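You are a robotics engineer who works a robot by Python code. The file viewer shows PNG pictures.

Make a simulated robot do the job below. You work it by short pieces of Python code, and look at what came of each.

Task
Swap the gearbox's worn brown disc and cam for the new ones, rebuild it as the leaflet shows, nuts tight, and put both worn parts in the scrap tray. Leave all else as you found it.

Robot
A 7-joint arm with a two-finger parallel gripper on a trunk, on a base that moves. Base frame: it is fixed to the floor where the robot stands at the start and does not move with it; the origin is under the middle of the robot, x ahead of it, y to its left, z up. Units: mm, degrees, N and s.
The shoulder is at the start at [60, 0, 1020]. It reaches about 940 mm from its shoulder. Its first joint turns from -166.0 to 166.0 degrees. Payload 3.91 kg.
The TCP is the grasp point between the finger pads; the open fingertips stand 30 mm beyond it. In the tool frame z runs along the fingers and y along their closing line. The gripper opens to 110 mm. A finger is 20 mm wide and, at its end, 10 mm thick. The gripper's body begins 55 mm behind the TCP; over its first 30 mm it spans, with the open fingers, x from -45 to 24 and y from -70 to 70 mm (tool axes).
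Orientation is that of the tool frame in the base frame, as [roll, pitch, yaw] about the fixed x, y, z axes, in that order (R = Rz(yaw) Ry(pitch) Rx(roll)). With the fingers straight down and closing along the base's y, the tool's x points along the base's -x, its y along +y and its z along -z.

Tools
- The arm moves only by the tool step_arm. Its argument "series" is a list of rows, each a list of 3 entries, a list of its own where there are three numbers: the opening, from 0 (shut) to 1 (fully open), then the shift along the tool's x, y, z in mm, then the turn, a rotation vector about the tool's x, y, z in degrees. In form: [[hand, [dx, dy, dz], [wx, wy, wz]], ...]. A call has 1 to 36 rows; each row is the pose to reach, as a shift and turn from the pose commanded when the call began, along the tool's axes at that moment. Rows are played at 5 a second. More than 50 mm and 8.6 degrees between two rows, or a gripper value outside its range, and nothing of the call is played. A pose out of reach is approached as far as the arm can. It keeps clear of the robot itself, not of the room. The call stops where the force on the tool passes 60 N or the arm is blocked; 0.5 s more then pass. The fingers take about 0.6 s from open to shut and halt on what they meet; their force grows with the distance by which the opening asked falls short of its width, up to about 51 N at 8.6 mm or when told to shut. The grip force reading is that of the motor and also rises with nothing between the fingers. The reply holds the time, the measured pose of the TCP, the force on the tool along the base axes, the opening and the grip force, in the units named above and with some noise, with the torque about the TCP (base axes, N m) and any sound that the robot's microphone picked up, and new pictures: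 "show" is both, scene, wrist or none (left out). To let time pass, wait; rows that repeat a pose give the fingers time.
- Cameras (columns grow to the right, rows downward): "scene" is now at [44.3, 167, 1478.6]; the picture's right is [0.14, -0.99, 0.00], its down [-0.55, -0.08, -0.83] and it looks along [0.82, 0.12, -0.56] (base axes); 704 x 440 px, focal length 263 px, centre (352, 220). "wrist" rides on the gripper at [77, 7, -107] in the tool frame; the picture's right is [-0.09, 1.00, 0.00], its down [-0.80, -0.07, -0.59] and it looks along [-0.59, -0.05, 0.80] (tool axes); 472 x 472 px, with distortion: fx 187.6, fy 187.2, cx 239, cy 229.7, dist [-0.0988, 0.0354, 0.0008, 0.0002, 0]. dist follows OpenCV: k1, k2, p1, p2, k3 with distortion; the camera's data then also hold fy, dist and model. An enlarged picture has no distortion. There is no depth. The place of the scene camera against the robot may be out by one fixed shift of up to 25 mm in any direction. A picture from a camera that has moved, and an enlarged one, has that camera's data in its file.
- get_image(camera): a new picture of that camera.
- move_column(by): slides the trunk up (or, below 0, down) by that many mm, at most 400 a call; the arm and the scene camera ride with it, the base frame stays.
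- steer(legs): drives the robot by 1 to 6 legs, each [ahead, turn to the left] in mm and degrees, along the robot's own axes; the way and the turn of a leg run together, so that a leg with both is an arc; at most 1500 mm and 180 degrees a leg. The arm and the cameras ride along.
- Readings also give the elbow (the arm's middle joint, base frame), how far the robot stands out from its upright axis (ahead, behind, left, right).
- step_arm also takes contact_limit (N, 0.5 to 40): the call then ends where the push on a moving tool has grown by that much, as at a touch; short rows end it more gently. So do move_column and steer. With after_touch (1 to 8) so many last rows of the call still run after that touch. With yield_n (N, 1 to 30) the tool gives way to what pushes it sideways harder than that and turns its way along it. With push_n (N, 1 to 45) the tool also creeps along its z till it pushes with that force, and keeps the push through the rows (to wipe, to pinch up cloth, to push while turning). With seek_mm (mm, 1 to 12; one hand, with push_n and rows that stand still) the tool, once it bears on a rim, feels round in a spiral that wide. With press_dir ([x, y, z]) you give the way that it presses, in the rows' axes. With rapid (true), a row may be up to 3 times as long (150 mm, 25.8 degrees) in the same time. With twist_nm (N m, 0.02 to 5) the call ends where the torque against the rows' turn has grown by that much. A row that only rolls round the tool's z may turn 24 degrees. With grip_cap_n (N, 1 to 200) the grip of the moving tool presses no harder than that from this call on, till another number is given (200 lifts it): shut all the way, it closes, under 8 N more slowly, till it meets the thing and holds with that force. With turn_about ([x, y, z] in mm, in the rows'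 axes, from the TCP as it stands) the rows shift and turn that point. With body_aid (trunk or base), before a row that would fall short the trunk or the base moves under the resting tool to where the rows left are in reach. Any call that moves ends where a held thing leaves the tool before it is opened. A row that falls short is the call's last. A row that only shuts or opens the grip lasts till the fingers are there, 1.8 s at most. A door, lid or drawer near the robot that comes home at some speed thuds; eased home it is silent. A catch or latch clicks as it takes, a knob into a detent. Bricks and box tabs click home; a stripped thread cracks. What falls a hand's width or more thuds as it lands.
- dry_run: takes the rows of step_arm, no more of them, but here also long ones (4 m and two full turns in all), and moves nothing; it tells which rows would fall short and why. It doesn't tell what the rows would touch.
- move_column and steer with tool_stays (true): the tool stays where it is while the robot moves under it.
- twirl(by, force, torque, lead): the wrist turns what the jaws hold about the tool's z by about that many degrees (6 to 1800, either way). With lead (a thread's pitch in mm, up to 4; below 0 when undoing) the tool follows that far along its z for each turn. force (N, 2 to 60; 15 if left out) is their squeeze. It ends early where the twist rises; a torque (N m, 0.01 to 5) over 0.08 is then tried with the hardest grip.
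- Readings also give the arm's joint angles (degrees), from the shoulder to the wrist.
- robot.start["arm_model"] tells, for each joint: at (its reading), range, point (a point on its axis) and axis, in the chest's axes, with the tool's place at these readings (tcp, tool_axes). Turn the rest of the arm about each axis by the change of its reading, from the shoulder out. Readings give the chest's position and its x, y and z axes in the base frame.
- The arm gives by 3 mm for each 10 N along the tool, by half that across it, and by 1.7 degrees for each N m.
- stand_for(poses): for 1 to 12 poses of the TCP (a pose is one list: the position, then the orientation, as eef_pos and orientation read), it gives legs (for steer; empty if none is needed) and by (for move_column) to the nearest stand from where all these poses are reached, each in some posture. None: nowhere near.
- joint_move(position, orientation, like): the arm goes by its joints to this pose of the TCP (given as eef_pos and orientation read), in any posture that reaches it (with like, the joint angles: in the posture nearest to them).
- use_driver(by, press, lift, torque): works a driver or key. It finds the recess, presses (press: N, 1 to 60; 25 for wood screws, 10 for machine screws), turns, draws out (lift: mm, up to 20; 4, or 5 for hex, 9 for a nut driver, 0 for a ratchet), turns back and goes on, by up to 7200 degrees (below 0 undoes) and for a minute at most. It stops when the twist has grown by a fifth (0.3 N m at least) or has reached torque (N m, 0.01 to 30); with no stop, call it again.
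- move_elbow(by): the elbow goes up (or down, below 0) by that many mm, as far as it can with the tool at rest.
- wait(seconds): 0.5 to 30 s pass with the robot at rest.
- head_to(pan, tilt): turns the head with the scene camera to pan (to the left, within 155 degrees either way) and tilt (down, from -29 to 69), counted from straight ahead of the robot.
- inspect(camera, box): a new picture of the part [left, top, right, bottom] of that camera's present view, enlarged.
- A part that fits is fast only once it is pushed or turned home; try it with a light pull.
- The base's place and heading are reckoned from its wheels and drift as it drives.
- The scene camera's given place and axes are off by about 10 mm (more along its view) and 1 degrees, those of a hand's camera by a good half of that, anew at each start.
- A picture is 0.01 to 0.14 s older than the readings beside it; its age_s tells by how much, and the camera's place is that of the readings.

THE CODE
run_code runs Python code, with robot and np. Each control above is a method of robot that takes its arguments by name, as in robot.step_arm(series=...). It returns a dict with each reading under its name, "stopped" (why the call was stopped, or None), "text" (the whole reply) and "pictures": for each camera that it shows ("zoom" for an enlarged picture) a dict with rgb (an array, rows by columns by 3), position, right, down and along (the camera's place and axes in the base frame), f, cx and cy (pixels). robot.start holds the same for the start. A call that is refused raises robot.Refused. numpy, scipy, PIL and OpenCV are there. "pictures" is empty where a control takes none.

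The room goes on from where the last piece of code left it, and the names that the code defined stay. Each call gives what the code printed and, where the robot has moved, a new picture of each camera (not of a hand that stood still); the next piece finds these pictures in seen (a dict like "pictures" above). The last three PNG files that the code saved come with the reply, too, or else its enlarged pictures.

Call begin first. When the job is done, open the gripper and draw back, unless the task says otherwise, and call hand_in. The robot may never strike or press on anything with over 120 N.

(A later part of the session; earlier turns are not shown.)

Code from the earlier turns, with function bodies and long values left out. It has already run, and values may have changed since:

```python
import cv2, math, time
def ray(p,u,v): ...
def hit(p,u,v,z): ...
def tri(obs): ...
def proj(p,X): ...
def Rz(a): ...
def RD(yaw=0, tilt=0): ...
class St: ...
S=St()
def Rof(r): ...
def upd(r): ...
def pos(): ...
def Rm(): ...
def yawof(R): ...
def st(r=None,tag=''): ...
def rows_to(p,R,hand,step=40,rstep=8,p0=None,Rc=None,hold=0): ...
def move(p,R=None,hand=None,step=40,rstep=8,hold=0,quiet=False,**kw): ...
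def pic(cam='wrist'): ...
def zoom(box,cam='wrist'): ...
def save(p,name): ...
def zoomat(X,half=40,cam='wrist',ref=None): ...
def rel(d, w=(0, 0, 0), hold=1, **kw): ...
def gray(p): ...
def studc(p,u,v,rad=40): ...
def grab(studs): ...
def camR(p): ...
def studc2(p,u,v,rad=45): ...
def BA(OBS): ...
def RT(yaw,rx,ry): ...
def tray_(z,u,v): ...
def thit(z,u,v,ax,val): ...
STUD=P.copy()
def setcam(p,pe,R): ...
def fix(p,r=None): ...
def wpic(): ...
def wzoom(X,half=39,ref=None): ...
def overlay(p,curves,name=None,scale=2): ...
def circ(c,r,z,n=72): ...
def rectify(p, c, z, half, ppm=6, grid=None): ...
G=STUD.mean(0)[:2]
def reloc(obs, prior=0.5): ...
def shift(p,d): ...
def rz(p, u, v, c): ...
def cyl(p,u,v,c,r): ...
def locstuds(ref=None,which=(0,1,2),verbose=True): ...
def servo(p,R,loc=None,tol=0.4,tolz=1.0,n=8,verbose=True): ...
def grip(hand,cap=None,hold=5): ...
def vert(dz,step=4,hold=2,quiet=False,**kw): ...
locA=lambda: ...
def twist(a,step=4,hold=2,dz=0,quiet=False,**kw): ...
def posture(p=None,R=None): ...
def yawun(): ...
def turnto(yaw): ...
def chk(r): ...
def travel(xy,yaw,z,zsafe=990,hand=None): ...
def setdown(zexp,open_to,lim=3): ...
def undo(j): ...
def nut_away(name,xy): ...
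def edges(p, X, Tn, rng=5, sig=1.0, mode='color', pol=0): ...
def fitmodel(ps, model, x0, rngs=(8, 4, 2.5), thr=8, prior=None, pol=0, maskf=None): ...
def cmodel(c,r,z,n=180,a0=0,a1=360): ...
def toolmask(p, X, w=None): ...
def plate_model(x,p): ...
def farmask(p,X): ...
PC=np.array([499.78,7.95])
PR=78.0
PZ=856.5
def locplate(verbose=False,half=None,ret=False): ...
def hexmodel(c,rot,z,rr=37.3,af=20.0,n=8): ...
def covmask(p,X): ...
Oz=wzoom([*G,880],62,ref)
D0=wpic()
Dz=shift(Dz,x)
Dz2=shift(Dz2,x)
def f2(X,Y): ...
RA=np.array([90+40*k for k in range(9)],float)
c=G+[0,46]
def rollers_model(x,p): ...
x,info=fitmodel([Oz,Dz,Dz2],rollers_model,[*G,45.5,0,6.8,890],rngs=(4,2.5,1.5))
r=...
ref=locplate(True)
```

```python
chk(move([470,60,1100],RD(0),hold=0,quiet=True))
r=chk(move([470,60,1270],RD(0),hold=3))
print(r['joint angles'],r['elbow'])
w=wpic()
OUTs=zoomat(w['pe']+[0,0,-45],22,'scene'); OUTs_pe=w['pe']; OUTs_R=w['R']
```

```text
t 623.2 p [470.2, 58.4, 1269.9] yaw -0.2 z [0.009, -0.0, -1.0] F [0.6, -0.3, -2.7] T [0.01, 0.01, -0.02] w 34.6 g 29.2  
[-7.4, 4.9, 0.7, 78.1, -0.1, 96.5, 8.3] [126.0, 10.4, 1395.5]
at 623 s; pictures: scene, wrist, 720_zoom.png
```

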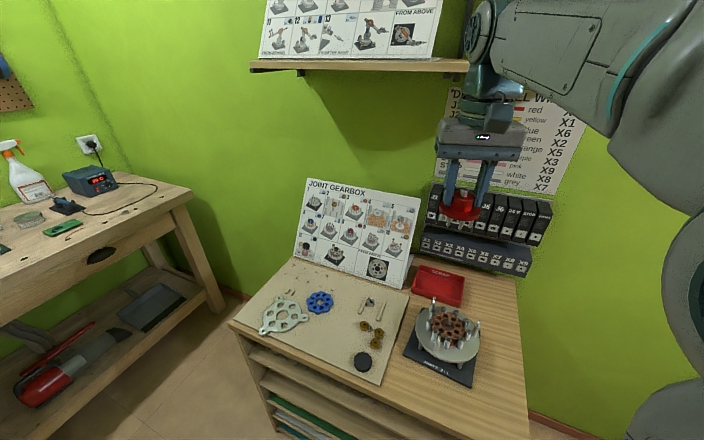

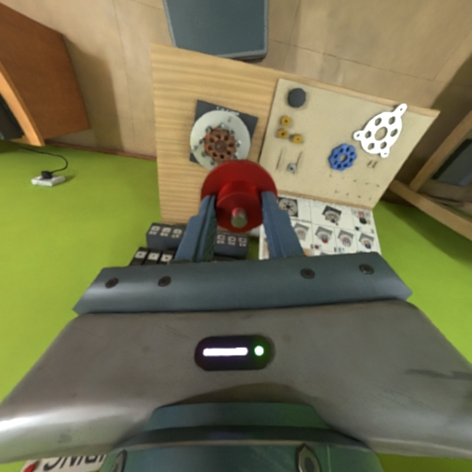

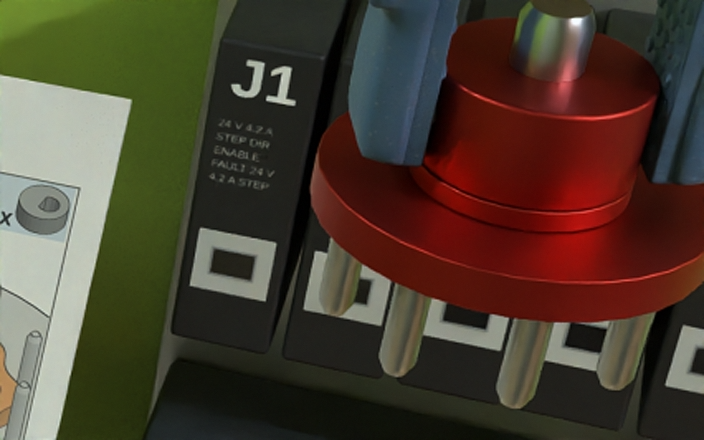

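```python
OUTs=zoom([426,185,496,229+0],'scene'); OUTs=zoom([424,186,498,236],'scene')
chk(move([455,290,1100],RD(0),hold=0,quiet=True))
travel([455,290],0,886)
w=setdown(872,0.45); OUTset=w
OUTsetz=wzoom([455,290,845],55)
r=vert(40,step=10)
travel([568,8],0,965)
ref=locplate(True); O2=wzoom([*G,880],68,ref); O3=wzoom([*G,880],39,ref)
save(rectify(O2,G,880,56,8,10),'top.png'); save(rectify(O3,G,880,20,20,5),'top2.png');save(OUTs,'outs.png')
```

```text
t 628.2 p [455.0, 291.6, 888.3] yaw 0.3 z [0.004, -0.003, -1.0] F [-0.4, -0.2, -2.0] T [-0.01, -0.02, 0.02] w 34.6 g 29.5  
vert t 632.4 p [453.9, 292.4, 873.0] yaw 0.2 z [0.004, -0.007, -1.0] F [0.1, 0.2, -1.9] T [-0.01, 0.01, 0.04] w 34.6 g 29.3 STOP:stopped in row 18: the force on the tool changed by as much as was asked; the commanded pose now lies on the row's line, as far along as the tool got 
set at [454.24 292.37 872.81]
grip t 633.4 p [454.8, 292.2, 871.7] yaw 0.2 z [0.004, -0.007, -1.0] F [1.0, 0.0, 0.1] T [0.01, -0.03, 0.03] w 39.5 g 0.0  
grip t 634.2 p [455.6, 293.2, 873.5] yaw 0.2 z [0.004, -0.007, -1.0] F [0.4, -0.5, 0.4] T [-0.04, 0.03, 0.03] w 49.2 g 0.0  
vert t 635.6 p [455.3, 291.8, 913.2] yaw 0.2 z [0.004, -0.007, -1.0] F [0.1, -0.5, 0.6] T [0.03, 0.01, -0.03] w 49.2 g 0.0  
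 t 640.2 p [566.9, 9.0, 966.1] yaw -0.1 z [-0.002, 0.002, -1.0] F [0.1, 0.6, -0.3] T [0.01, 0.02, 0.0] w 49.2 g 0.0  
plate [ 0.43 -0.07 -0.31] {'n': 199, 'inl': 178, 'med': 0.17} pe [567.52   9.42 966.37]
at 640 s; pictures: scene, wrist, top.png, top2.png, outs.png
```

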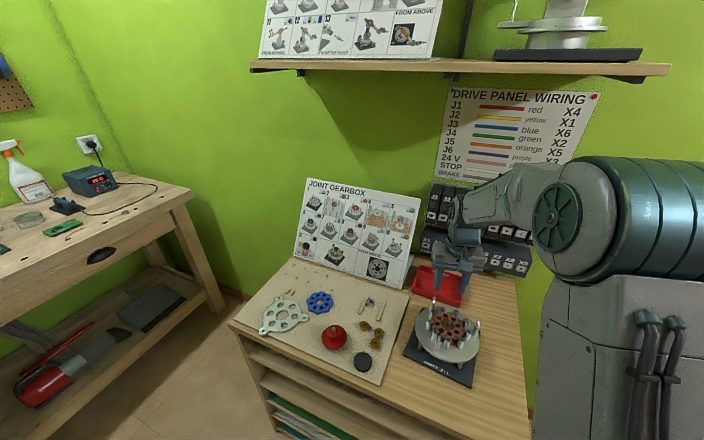

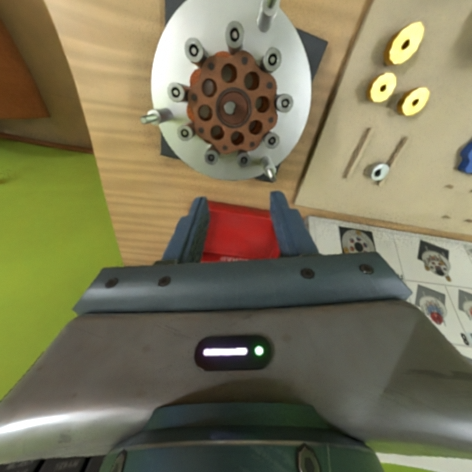

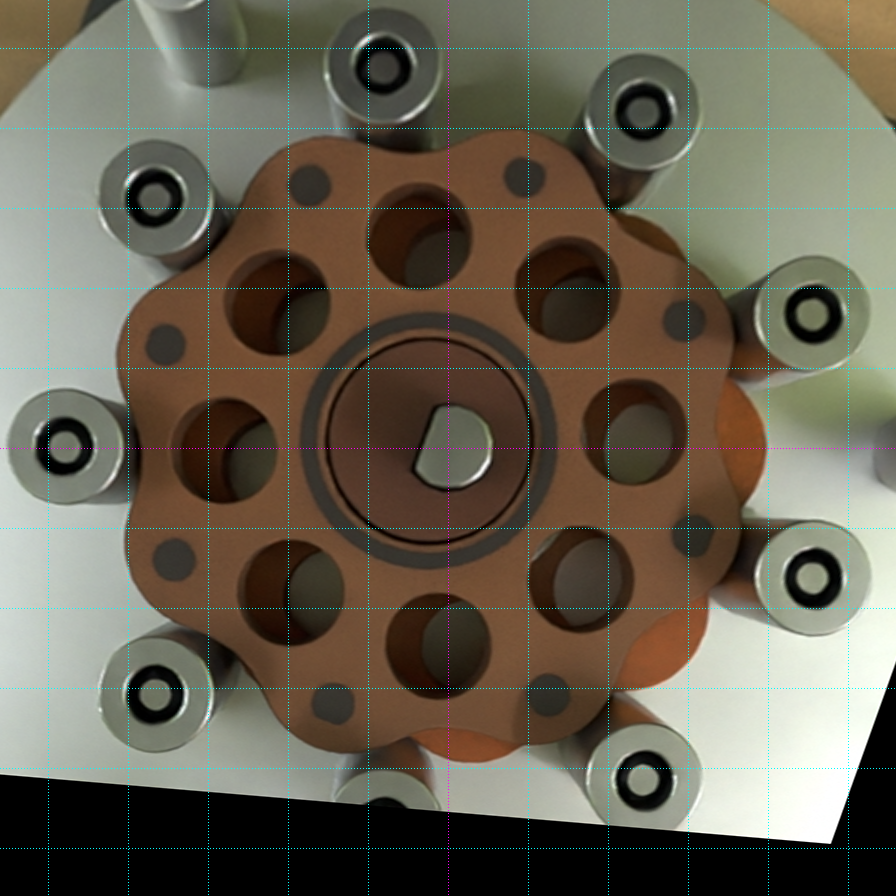

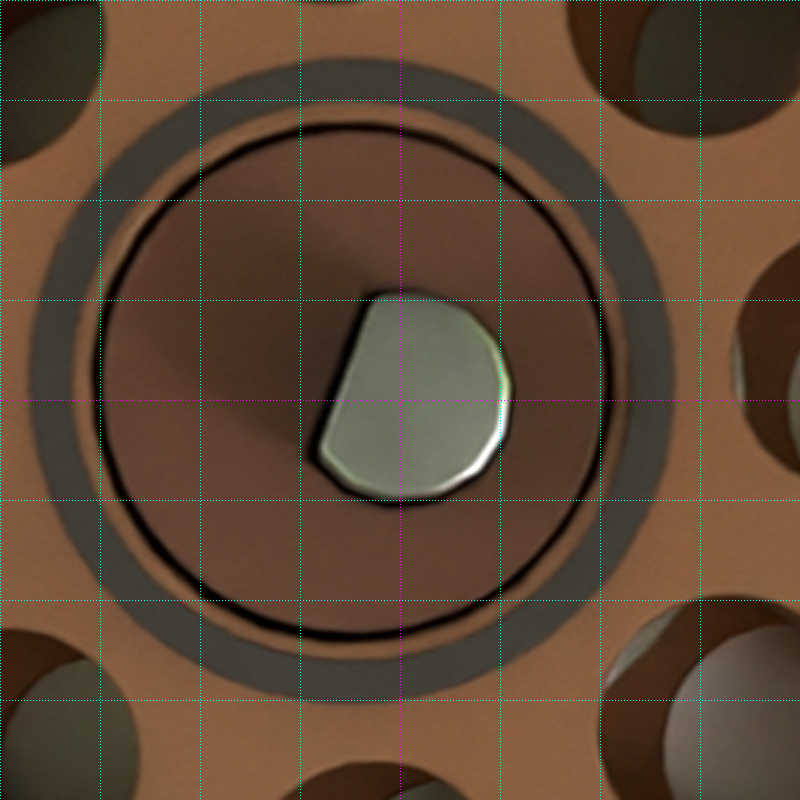

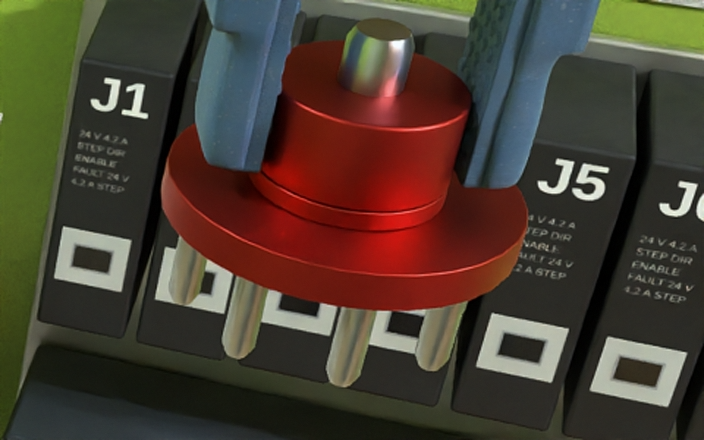

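```python
def disc_model(c,rot,z,rh=25.6,r=6.5,rc=12.9,n=24):
    Xs=[];Ns=[]
    for k in range(8):
        a=math.radians(rot+45*k); X,N=cmodel(np.array(c)+rh*np.array([math.cos(a),math.sin(a)]),r,z,n); Xs.append(X);Ns.append(N)
    if rc: X,N=cmodel(c,rc,z,48); Xs.append(X);Ns.append(N)
    return np.vstack(Xs),np.vstack(Ns)
chk(move([510,8,945],RD(0),hand=1.0,hold=3))
ref=locplate(True); O4=wzoom([*G,880],55,ref); O5=wzoom([*G,882],39,ref)
x,info=fitmodel([O2,O4],lambda x,p:disc_model(x[:2],x[2],x[3],x[4],x[5],0),[G[0]+.9,G[1]+2.3,2.7,880,25.6,6.5],rngs=(4,2.5,1.5)); print('disc',x,info,x[:2]-G); WD=x
save(np.hstack([rectify(O5,G,880,14,20,5),rectify(O5,G,886,14,20,5),rectify(O3,G,886,14,20,5)]),'top2.png')
RC=np.array([499.89,7.92])
RP=np.array([RC+46.05*np.array([math.cos(math.radians(a)),math.sin(math.radians(a))]) for a in RA])
def clearance(c,yaw,w,obst,th=10):
    u=np.array([-math.sin(math.radians(yaw)),math.cos(math.radians(yaw))]); v=np.array([u[1],-u[0]]); m=99
    for o,r in obst:
        d=np.array(o[:2])-c; a=abs(d@u); b=abs(d@v)
        da=max(w/2-a,a-w/2-th,0); db=max(b-10,0); m=min(m,math.hypot(da,db)-r)
    return m
RY={}
for k in range(9):
    obst=[(RP[i],7) for i in range(9) if i!=k]+[(s,6) for s in STUD]
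    cl={y:clearance(RP[k],y,22,obst) for y in range(-60,61,10)}
    y=max(cl,key=lambda y:min(cl[y],5)-abs(y)*0.02); RY[k]=y; print(k,RA[k]%360,RP[k],y,round(cl[y],1))
```

```text
t 641.3 p [508.9, 8.9, 944.6] yaw 0.2 z [0.007, -0.003, -1.0] F [0.0, 0.8, 0.5] T [-0.01, -0.02, -0.03] w 109.6 g 0.1  
plate [ 0.53 -0.27  0.51] {'n': 225, 'inl': 216, 'med': 0.14} pe [510.25   8.58 945.34]
disc [500.73  10.37   2.57 880.77  25.56   6.63] {'n': 378, 'inl': 373, 'med': 0.16} [0.79 2.33]
0 90.0 [499.89  53.97] 0 12.6
1 130.0 [470.29  43.2 ] 20 7.1
2 170.0 [454.54  15.92] -30 3.5
3 210.0 [460.01 -15.11] -40 7.1
4 250.0 [484.14 -35.35] -20 6.6
5 290.0 [515.64 -35.35] 20 6.6
6 330.0 [539.77 -15.11] 40 7.1
7 10.0 [545.24  15.92] 30 3.5
8 50.0 [529.49  43.2 ] -20 7.1
at 641 s; pictures: scene, wrist, top2.png
```

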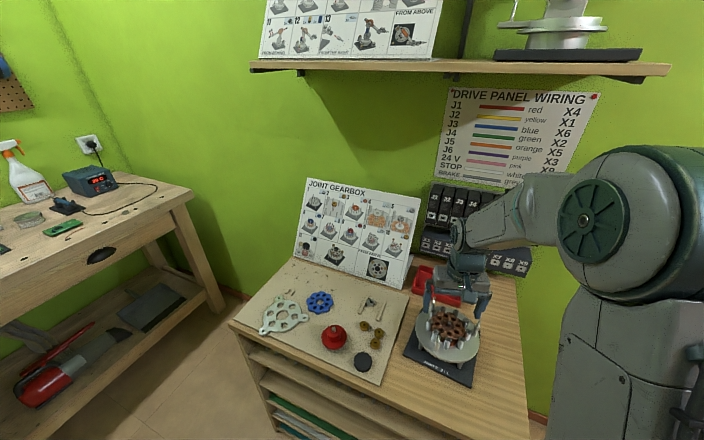

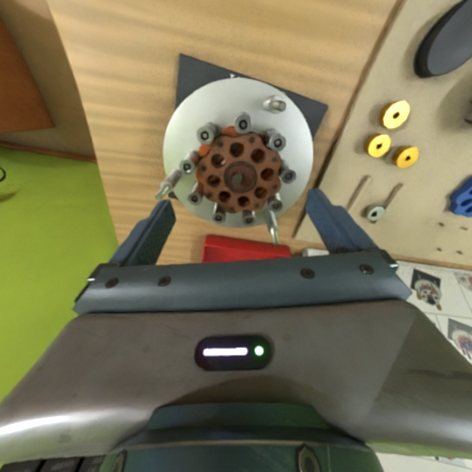

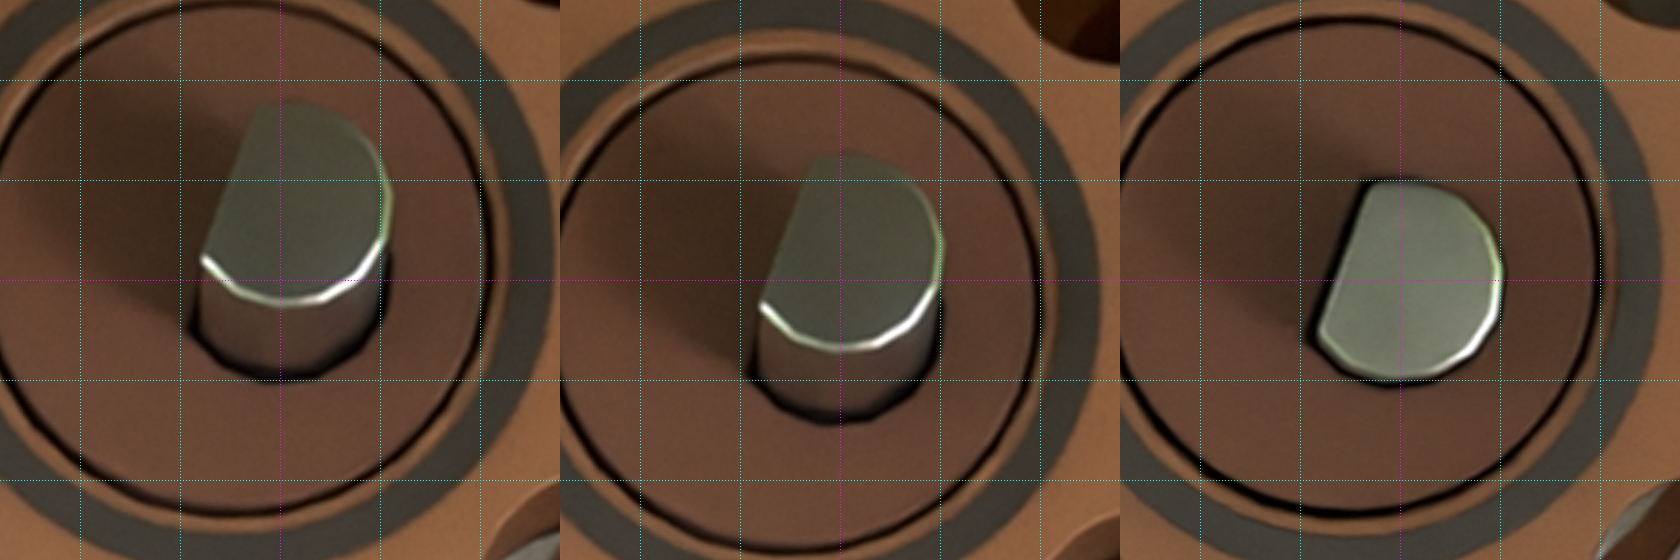

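```python
def roller_pull(k,show=False):
    R=RD(RY[k])
    travel(RP[k],RY[k],935,zsafe=960,hand=0.2)
    ref=servo([*RP[k],922],R,locplate,tol=0.5)
    chk(vert(912.2-ref['pe'][2],step=2,contact_limit=4,quiet=True))
    ref=servo([*RP[k],912.2],R,locplate,tol=0.5,tolz=0.6,n=6)
    r=grip(0,20,6)
    assert 11<r['width']<15
    ref=locplate(); z=wzoom([*RP[k],888],39,ref); print('grasp at',ref['pe'],S.pinfo)
    r=chk(vert(12,step=1.5,contact_limit=8,quiet=True)); r=chk(vert(26,step=2.5,contact_limit=8))
    r=chk(vert(38,step=12,quiet=True))
    assert 11<r['width']<15
    return ref,z
ref,z=roller_pull(0)
z2=wzoom(S.last['eef_pos']+np.array([0,0,-30]),39); zs=zoomat(pos()+[0,0,-50],30,'scene')
```

```text
t 645.6 p [500.2, 52.6, 935.1] yaw 0.4 z [-0.002, 0.005, -1.0] F [-0.5, -0.2, -0.4] T [0.01, -0.03, 0.03] w 22.0 g 0.1  
servo 7 pe [499.98  54.04 921.94] err [-0.09 -0.07  0.06] rot [-0.1 -0.1 -0.3]
servo 5 pe [499.5   53.61 911.84] err [0.39 0.36 0.36] rot [-0.1 -0.2  0.2]
grip t 657.7 p [499.0, 52.4, 912.4] yaw -0.2 z [-0.002, 0.002, -1.0] F [0.3, 0.4, 0.1] T [-0.02, -0.02, -0.02] w 12.3 g 17.9  
grasp at [499.6   53.93 911.98] {'n': 128, 'inl': 122, 'med': 0.14}
vert t 662.7 p [500.6, 54.2, 948.8] yaw -0.2 z [-0.002, 0.002, -1.0] F [0.4, -0.7, 0.4] T [0.01, -0.01, 0.03] w 12.3 g 18.3
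at 664 s; pictures: scene, wrist, 798_zoom.png, 803_zoom.png, 805_zoom.png
```

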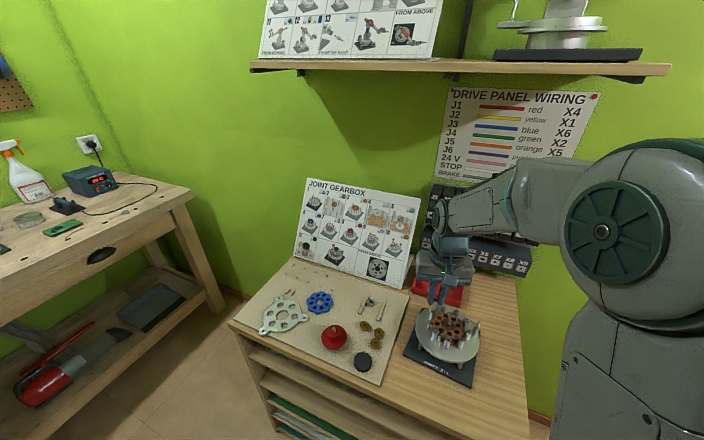

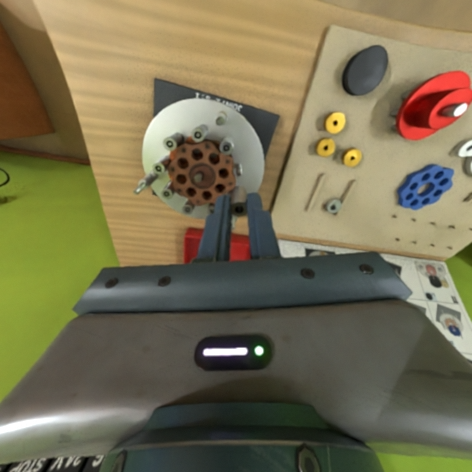

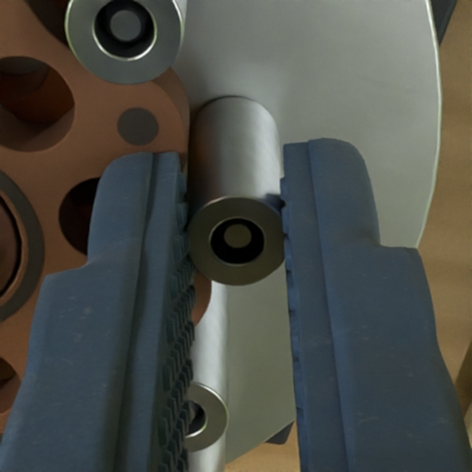

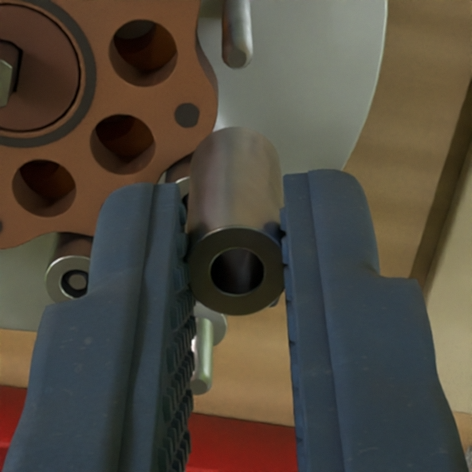

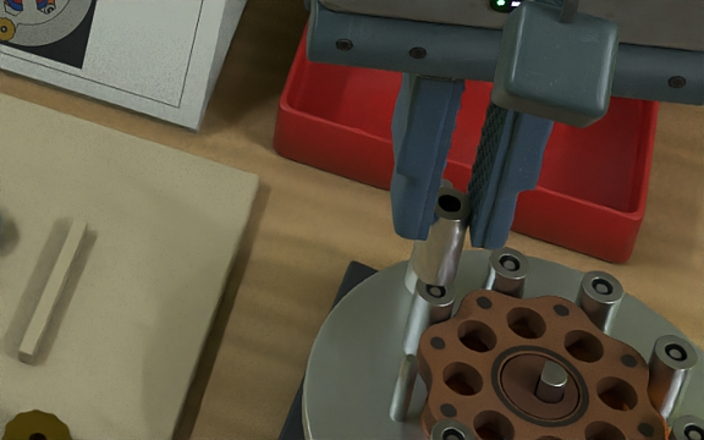

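```python
RS=[(612,272),(587,274),(562,276),(537,278),(512,280),(505,325),(480,358),(455,358),(430,358)]
RSET={}
def roller_put(k):
    xy=RS[k]
    chk(move([*xy,988],RD(0),hold=1,quiet=True))
    chk(move([*xy,875],RD(0),hold=2,quiet=True)); chk(move([*xy,870],RD(0),hold=2,quiet=True))
    r=vert(-11,step=0.7,contact_limit=2.5)
    assert r['stopped'] and 860<pos()[2]<867
    w=wpic()
    grip(0.16,hold=3); grip(0.26,hold=2)
    z=wzoom([*w['pe'][:2],840],39); RSET[k]=(w,z)
    chk(vert(30,step=8,quiet=True))
    return z
z=roller_put(0)
zs=zoomat([*RS[0],825],25,'scene')
```

```text
vert t 670.5 p [612.9, 271.4, 861.5] yaw -0.2 z [-0.004, -0.009, -1.0] F [-1.0, -0.6, 1.2] T [0.0, 0.01, 0.03] w 12.3 g 17.6 STOP:stopped in row 11: the force on the tool changed by as much as was asked; the commanded pose now lies on the row's line, as far along as the tool got 
grip t 671.5 p [613.7, 270.8, 862.4] yaw -0.2 z [-0.004, -0.009, -1.0] F [-0.5, -0.2, -0.6] T [0.01, 0.0, 0.01] w 17.3 g 0.0  
grip t 672.3 p [613.7, 270.9, 862.2] yaw -0.2 z [-0.004, -0.009, -1.0] F [0.4, 0.4, 0.1] T [0.01, 0.03, 0.0] w 28.3 g 0.1
at 674 s; pictures: scene, wrist, 815_zoom.png, 818_zoom.png
```

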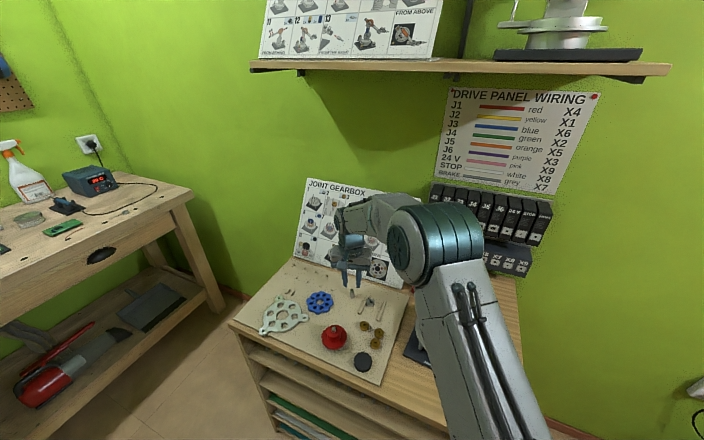

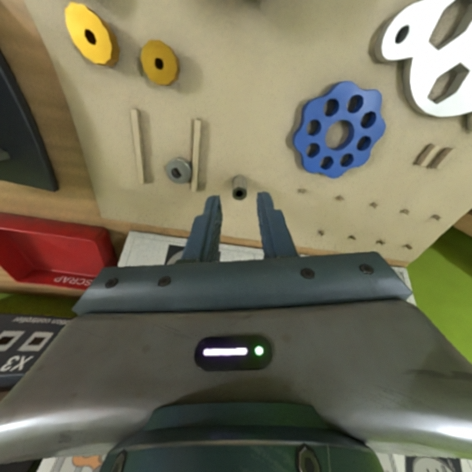

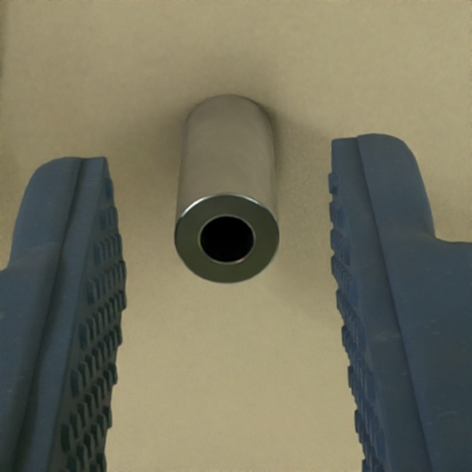

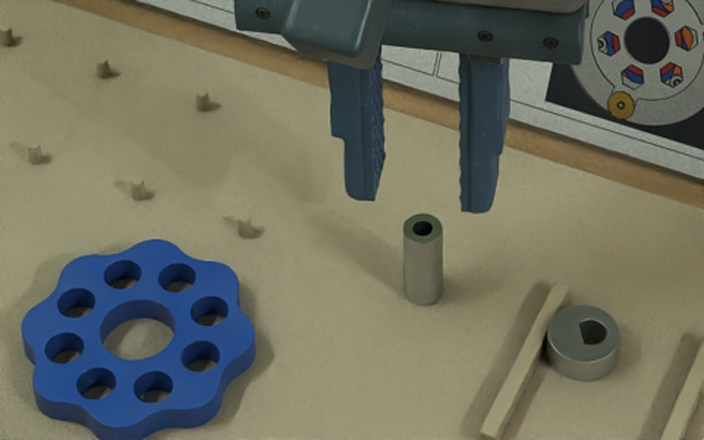

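```python
ims=[]
for k in (1,2,3,4):
    ref,z=roller_pull(k); z2=roller_put(k); ims.append(np.vstack([z['rgb'],z2['rgb']]))
save(np.hstack(ims),'rollers.png')
```

```text
t 678.0 p [470.4, 43.2, 934.8] yaw 20.0 z [-0.003, 0.003, -1.0] F [-0.4, -0.2, -0.9] T [-0.02, 0.0, -0.02] w 22.5 g 0.0  
servo 3 pe [470.2   43.02 922.5 ] err [ 0.09  0.18 -0.5 ] rot [-0.15 -0.16  0.  ]
servo 1 pe [470.56  43.61 912.44] err [-0.27 -0.41 -0.24] rot [-0.15 -0.16  0.  ]
grip t 684.6 p [469.9, 44.1, 912.3] yaw 19.9 z [0.004, -0.002, -1.0] F [0.1, 0.4, 0.8] T [0.01, 0.0, 0.02] w 12.9 g 19.8  
grasp at [469.64  43.28 912.06] {'n': 106, 'inl': 97, 'med': 0.14}
vert t 689.6 p [470.5, 44.0, 951.2] yaw 19.9 z [0.004, -0.002, -1.0] F [-0.4, -0.5, -0.7] T [-0.01, 0.0, 0.01] w 12.9 g 19.6  
vert t 697.8 p [591.1, 275.0, 863.3] yaw -0.0 z [-0.005, 0.0, -1.0] F [-1.0, -1.0, 1.0] T [-0.03, -0.01, 0.02] w 12.9 g 20.6 STOP:stopped in row 13: the force on the tool changed by as much as was asked; the commanded pose now lies on the row's line, as far along as the tool got 
grip t 698.7 p [590.9, 273.9, 862.4] yaw 0.0 z [-0.005, -0.002, -1.0] F [-0.1, 0.0, 0.1] T [-0.02, -0.03, -0.02] w 18.9 g 0.2  
grip t 699.5 p [592.2, 273.4, 863.2] yaw 0.0 z [-0.005, -0.002, -1.0] F [0.5, -0.6, 0.5] T [0.0, 0.02, 0.0] w 29.3 g 0.1  
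 t 705.3 p [454.0, 14.8, 935.0] yaw -29.9 z [0.0, 0.004, -1.0] F [0.2, 0.7, -0.1] T [0.02, -0.01, 0.01] w 22.1 g 0.0  
servo 2 pe [454.16  15.72 922.43] err [ 0.38  0.2  -0.43] rot [ 0.  -0.   0.2]
servo 1 pe [454.59  15.81 911.63] err [-0.05  0.11  0.57] rot [ 0.  -0.   0.2]
grip t 711.3 p [454.6, 16.3, 912.0] yaw -30.0 z [-0.001, -0.002, -1.0] F [-0.1, 0.6, 0.7] T [0.01, 0.0, -0.03] w 12.9 g 19.7  
grasp at [454.76  16.18 912.  ] {'n': 86, 'inl': 85, 'med': 0.1}
vert t 716.3 p [453.4, 15.2, 949.7] yaw -30.0 z [-0.001, -0.002, -1.0] F [1.5, -0.1, -1.1] T [-0.01, 0.0, -0.03] w 12.9 g 19.3  
vert t 718.5 p [454.1, 16.5, 986.8] yaw -29.9 z [-0.0, -0.0, -1.0] F [-1.2, 0.3, -0.6] T [0.0, 0.04, -0.02] w 0.0 g 38.8 STOP:stopped in row 6: the held thing left the tool; the commanded pose is now the measured one 
Traceback (most recent call last):
  File "code48", line 4, in <module>
    ref,z=roller_pull(k); z2=roller_put(k); ims.append(np.vstack([z['rgb'],z2['rgb']]))
          ~~~~~~~~~~~^^^
  File "code46", line 12, in roller_pull
    r=chk(vert(38,step=12,quiet=True))
  File "code31", line 12, in chk
    if r['stopped']: raise RuntimeError(r['stopped'])
                     ^^^^^^^^^^^^^^^^^^^^^^^^^^^^^^^^
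RuntimeError: stopped in row 6: the held thing left the tool; the commanded pose is now the measured one
at 718 s; pictures: scene, wrist, 875_zoom.png, 878_zoom.png, 879_zoom.png
```

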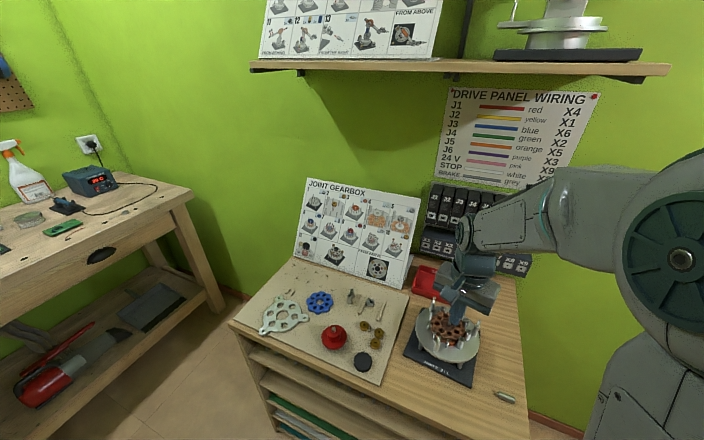

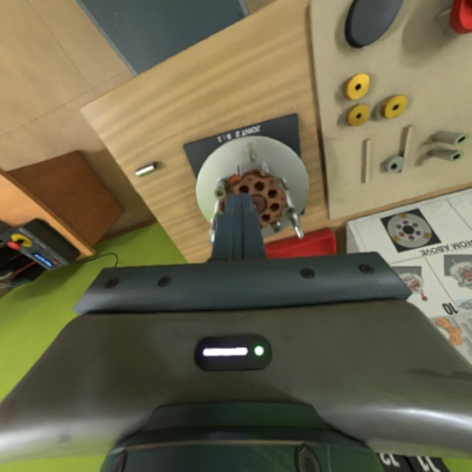

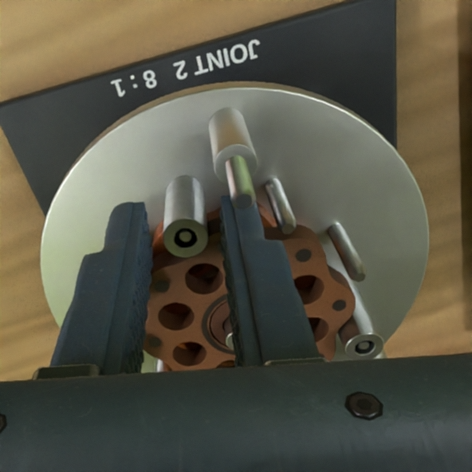

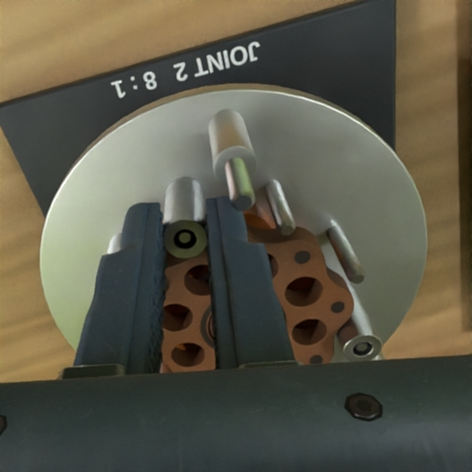

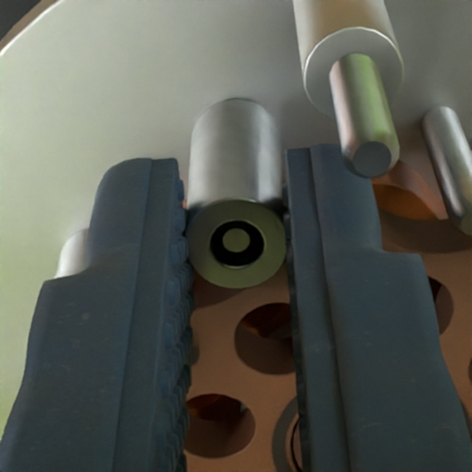

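```python
print(S.last['text'])
w=wpic(); X=hit(w,148,169,807); print(X)
za=wzoom(X,39,w)
r=upd(robot.wait(seconds=2))
w=wpic(); zb=wzoom(X,39,w)
save(np.hstack([za['rgb'],zb['rgb']]),'lying.png')
save(np.hstack([ims[0][:472],ims[0][472:]]),'r1.png')
zs=zoomat([*G,880],30,'scene'); save(zs,'gb.png')
```

```text
clock: 718.5
eef_pos: [454.1, 16.5, 986.8]
orientation: [-180.0, 0.0, 150.1]
ft_force: [-1.2, 0.3, -0.6]
mean force: [-0.07, 0.04, -0.15]
ft_torque: [0.0, 0.04, -0.02]
width: 0.0
grasp_force: 38.8
joint angles: [-5.4, 9.7, -3.3, 120.2, 0.7, 50.1, 31.6]
elbow: [159.8, 6.8, 1387.8]
joints allow a turn about the tool's z of: [150.0, -210.0]
trunk travel left (down, up): [-465.0, 145.0]
robot x, y, heading: [4.0, 2.0, 0.0]
stands out: [502.0, 250.0, 258.0, 258.0]
chest position: [0.1, 0.3, 1020.1]
chest axes: [[1.0, 0.0, 0.0], [0.0, 1.0, -0.0001], [0.0, 0.0001, 1.0]]
head pan, tilt: [8.0, 33.8]
heard: thud
stopped in row 6: the held thing left the tool; the commanded pose is now the measured one
[ 387.38 -110.64  807.  ]
at 720 s; pictures: scene, wrist, lying.png, r1.png, gb.png
```

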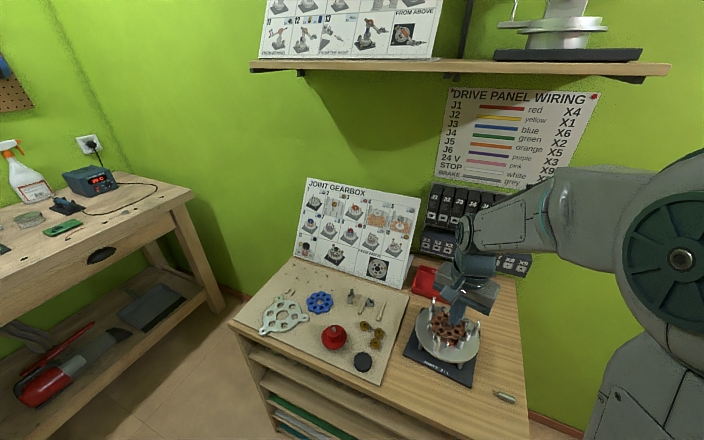

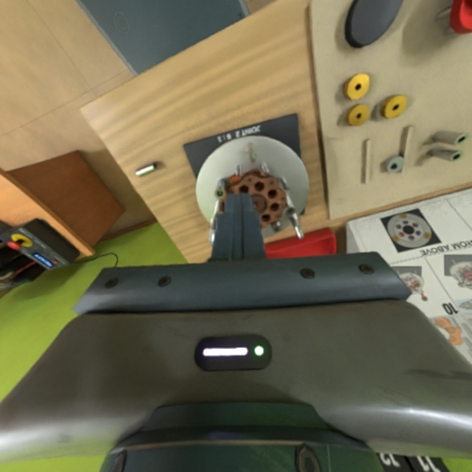

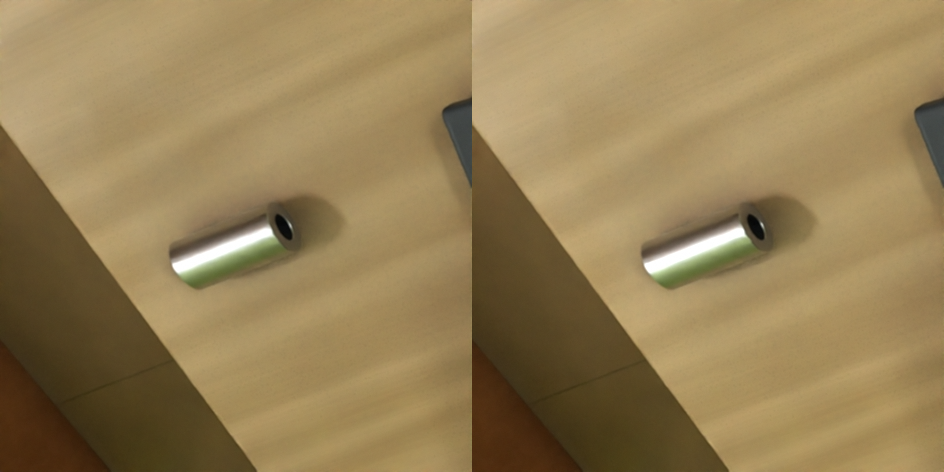

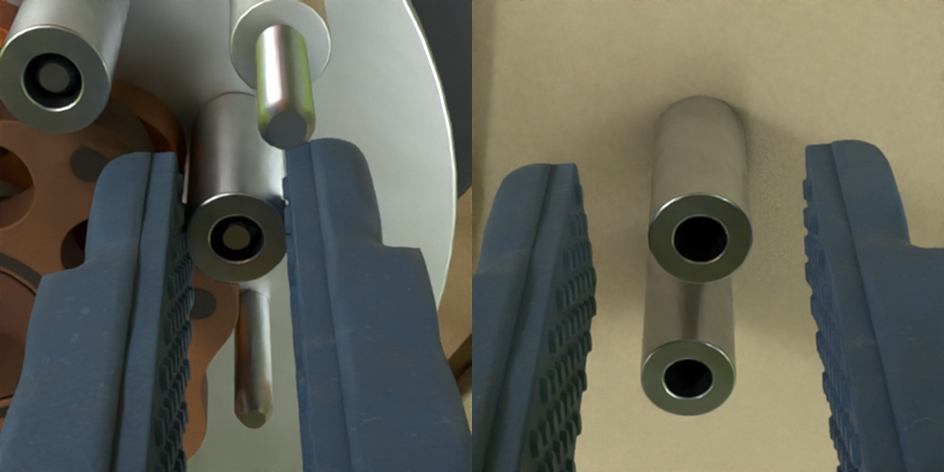

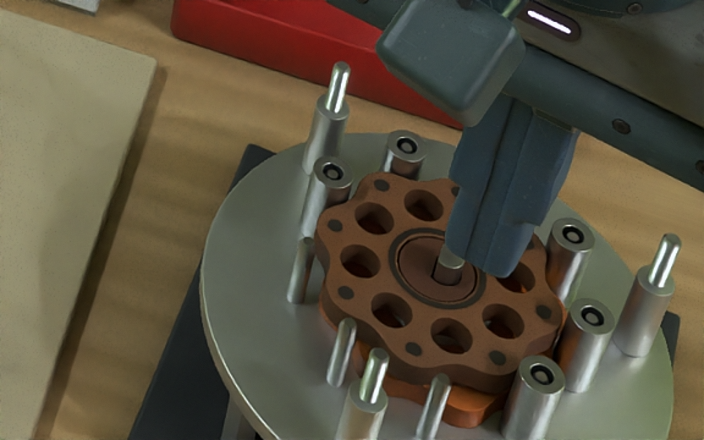

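```python
a=hit(zb,282,227,807); b=hit(zb,185,267,807); print(a,b,np.linalg.norm(a-b))
ang=math.degrees(math.atan2(*(a-b)[1::-1])); print(ang)
grip(0.3,hold=2)
chk(move([387,-100,990],RD(ang),hold=1))
chk(move([387,-60,900+40],RD(ang),hold=3))
w=wpic(); L1=wzoom([387,-111,807],39,w)
overlay(L1,[np.array([a,b])],'ov.png')
print(S.last['joint angles'])
```

```text
[390.46 -98.42 807.  ] [ 382.39 -129.48  807.  ] 32.08658021033158
75.44258437015768
grip t 721.2 p [454.2, 16.6, 986.7] yaw -29.9 z [-0.0, -0.0, -1.0] F [-0.2, -0.8, 0.1] T [0.04, 0.01, -0.02] w 33.3 g 0.0  
 t 724.6 p [386.4, -100.6, 990.0] yaw 75.6 z [0.004, 0.001, -1.0] F [0.0, -0.2, 0.8] T [-0.02, -0.01, -0.01] w 33.3 g 0.1  
 t 725.9 p [387.3, -60.1, 941.9] yaw 75.6 z [-0.008, -0.002, -1.0] F [-0.2, -0.1, 0.5] T [-0.01, 0.01, -0.01] w 33.3 g 0.0  
[8.8, 6.8, -1.5, 133.6, 0.0, 39.9, -85.8]
at 726 s; pictures: scene, wrist, ov.png
```

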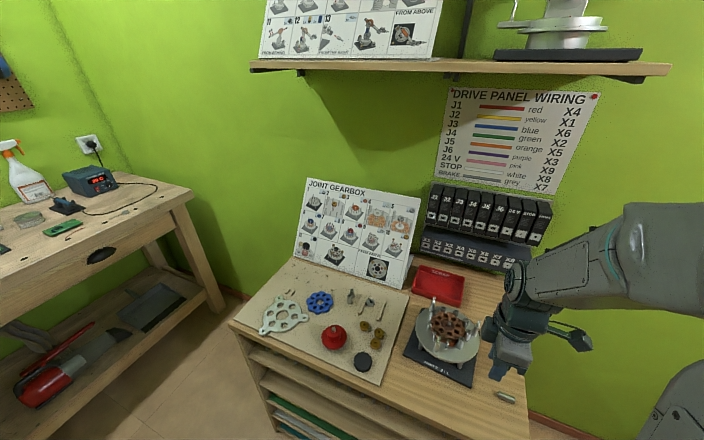

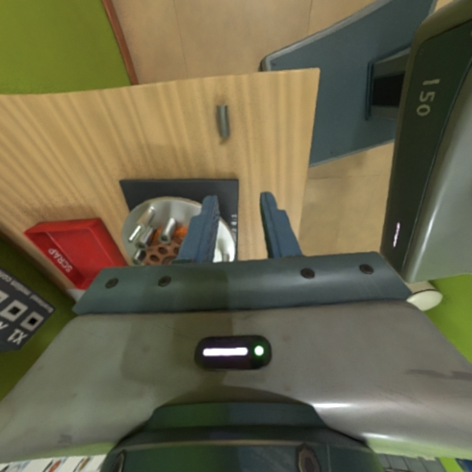

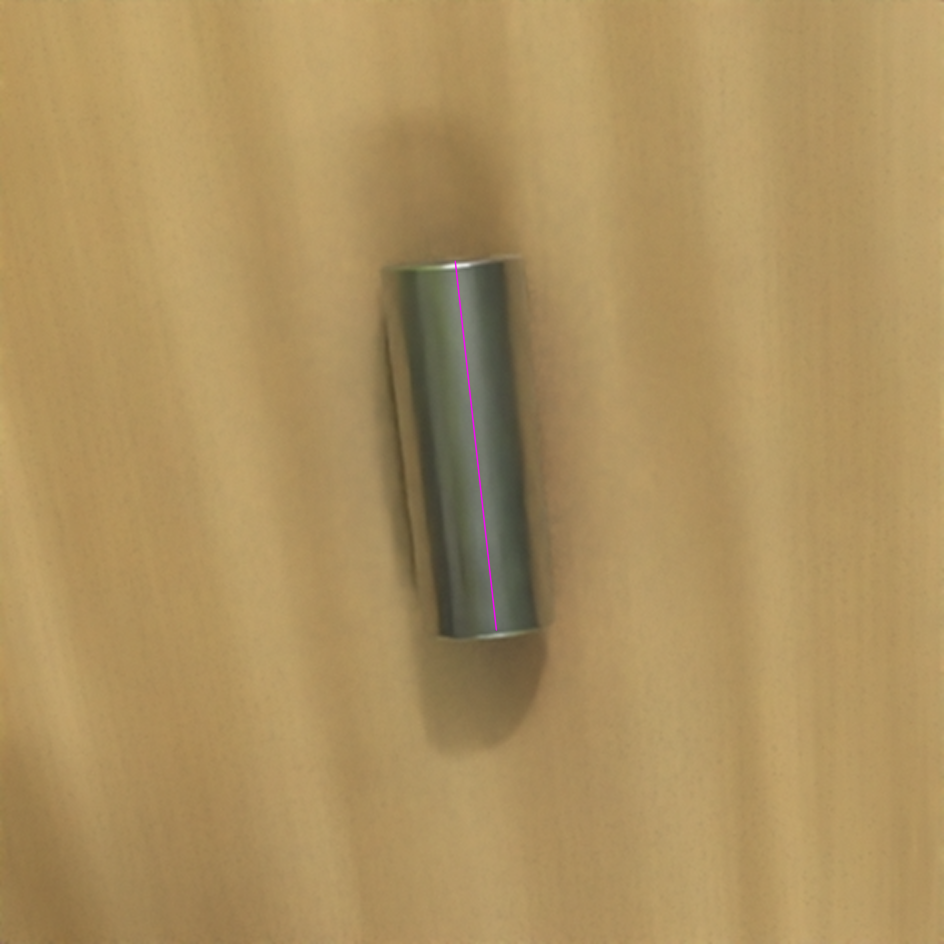

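```python
u=(a-b)/np.linalg.norm(a-b); cen=(a+b)/2
Rp=RT(75.8,0,-45)
corner=cen-3*u; corner[2]=801.3
Pp=corner-Rp@np.array([10,0,30.]); print(Pp)
chk(move([Pp[0],Pp[1],930],RD(75.8),quiet=True))
chk(move(Pp+[0,0,70],Rp,rstep=5,hold=2)); 
chk(move(Pp+[0,0,22],Rp,step=15,hold=2)); chk(move(Pp+[0,0,22],Rp,hold=2))
print(S.last['joint angles'],S.last['elbow'])
w=wpic(); L2=wzoom(cen,39,w)
print('roller in tool',(cen-w['pe'])@w['R'])
def cylout(p,a,b,r=7):
    u=(a-b)/np.linalg.norm(a-b); e1=np.cross(u,[0,0,1.]) if abs(u[2])<0.9 else np.cross(u,[1.,0,0]); e1/=np.linalg.norm(e1); e2=np.cross(u,e1)
    t=np.linspace(0,2*np.pi,49); ring=r*(np.cos(t)[:,None]*e1+np.sin(t)[:,None]*e2)
    n=np.cross(u,(a+b)/2-p['position']); n*=r/np.linalg.norm(n)
    return [a+ring,b+ring,np.array([a+n,b+n]),np.array([a-n,b-n])]
overlay(L2,cylout(L2,a,b),'ov.png')
```

```text
[ 382.2  -130.56  829.58]
 t 729.1 p [382.4, -132.9, 899.8] yaw 75.6 z [0.178, 0.684, -0.707] F [0.0, 1.0, -0.3] T [-0.01, -0.01, -0.01] w 33.3 g 0.1  
 t 730.4 p [380.9, -130.2, 852.1] yaw 76.3 z [0.169, 0.685, -0.708] F [0.0, 0.0, 0.1] T [0.0, 0.03, 0.01] w 33.3 g 0.0  
 t 731.1 p [382.4, -131.0, 850.9] yaw 75.8 z [0.175, 0.686, -0.706] F [-0.2, -0.2, 0.1] T [-0.02, 0.0, 0.0] w 33.3 g 0.0  
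[46.6, 34.0, 3.7, 126.9, 46.4, 54.8, -158.4] [229.1, -175.9, 1315.2]
roller in tool [19.75  0.01 42.69]
at 731 s; pictures: scene, wrist, ov.png
```

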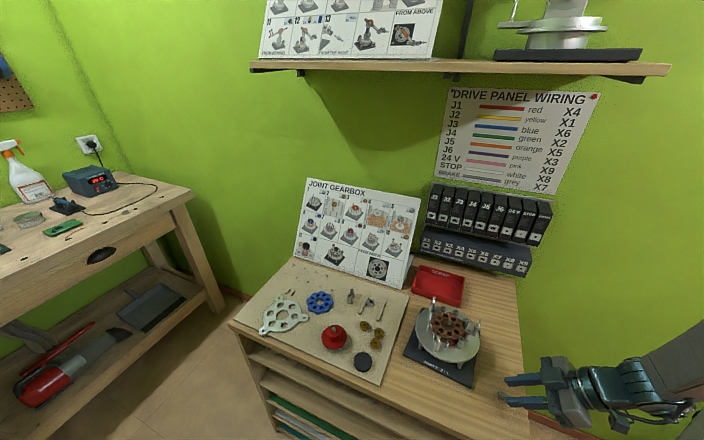

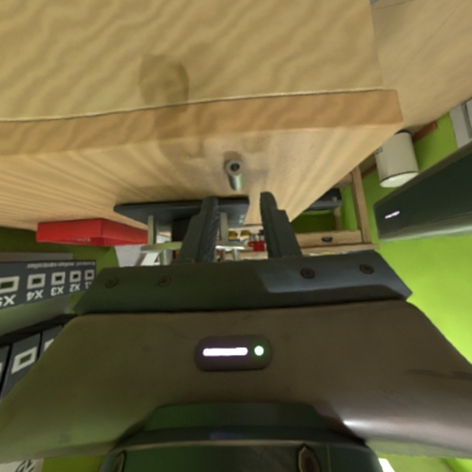

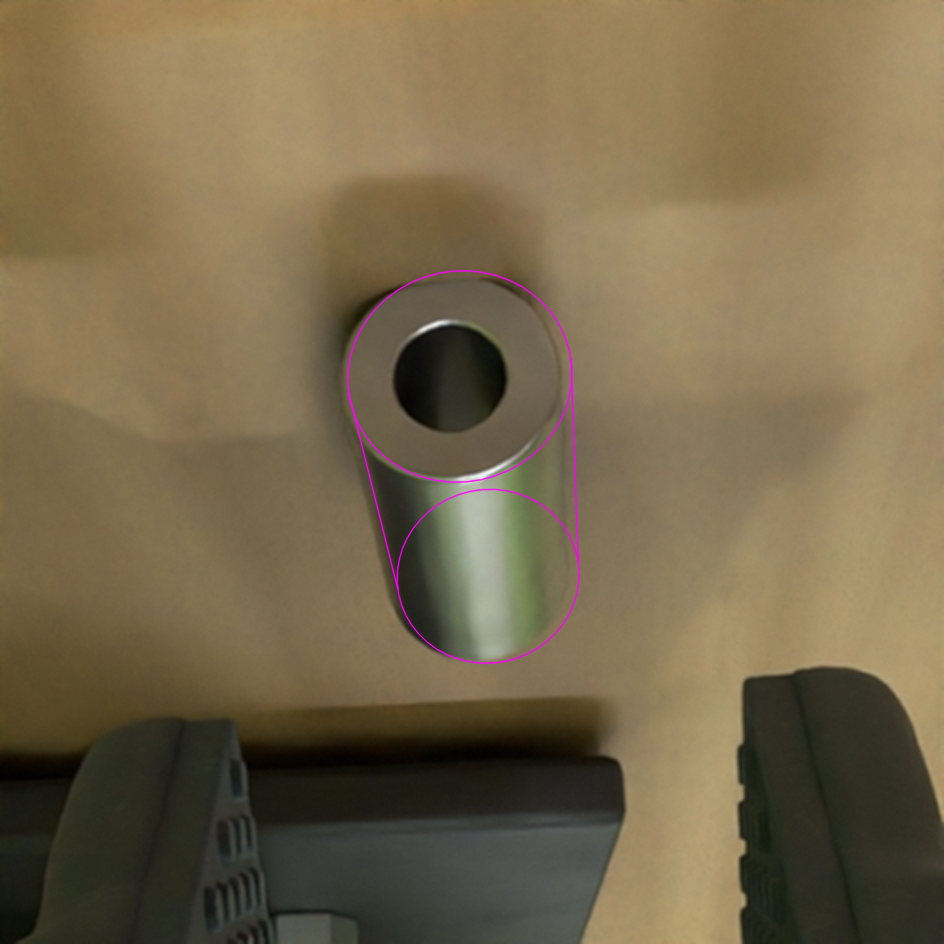

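```python
r=vert(-15,step=3,contact_limit=2.5)
r=vert(-12,step=0.7,contact_limit=2.5)
w=wpic(); print(w['pe'],'roller in tool',(cen-w['pe'])@w['R'])
r=grip(0,14,8)
w=wpic(); L3=wzoom(cen,39,w); Lw=w
overlay(L3,cylout(L3,a,b),'ov.png')
zs=zoomat(cen,25,'scene'); save(zs,'s.png')
```

```text
vert t 732.7 p [382.0, -129.4, 836.4] yaw 75.8 z [0.175, 0.686, -0.706] F [-0.1, -0.1, 0.1] T [0.0, 0.04, 0.01] w 33.3 g 0.1  
vert t 735.9 p [382.0, -130.4, 828.6] yaw 75.8 z [0.175, 0.686, -0.706] F [-0.3, -0.1, 1.0] T [0.02, -0.01, 0.01] w 33.3 g 0.3 STOP:stopped in row 13: the force on the tool changed by as much as was asked; the commanded pose now lies on the row's line, as far along as the tool got 
[ 382.21 -129.83  828.68] roller in tool [ 3.76 -0.14 26.94]
grip t 739.0 p [382.9, -130.6, 828.6] yaw 75.9 z [0.174, 0.687, -0.706] F [-0.4, -0.1, 0.1] T [0.04, 0.03, -0.05] w 12.5 g 16.0
at 739 s; pictures: scene, wrist, ov.png, s.png
```

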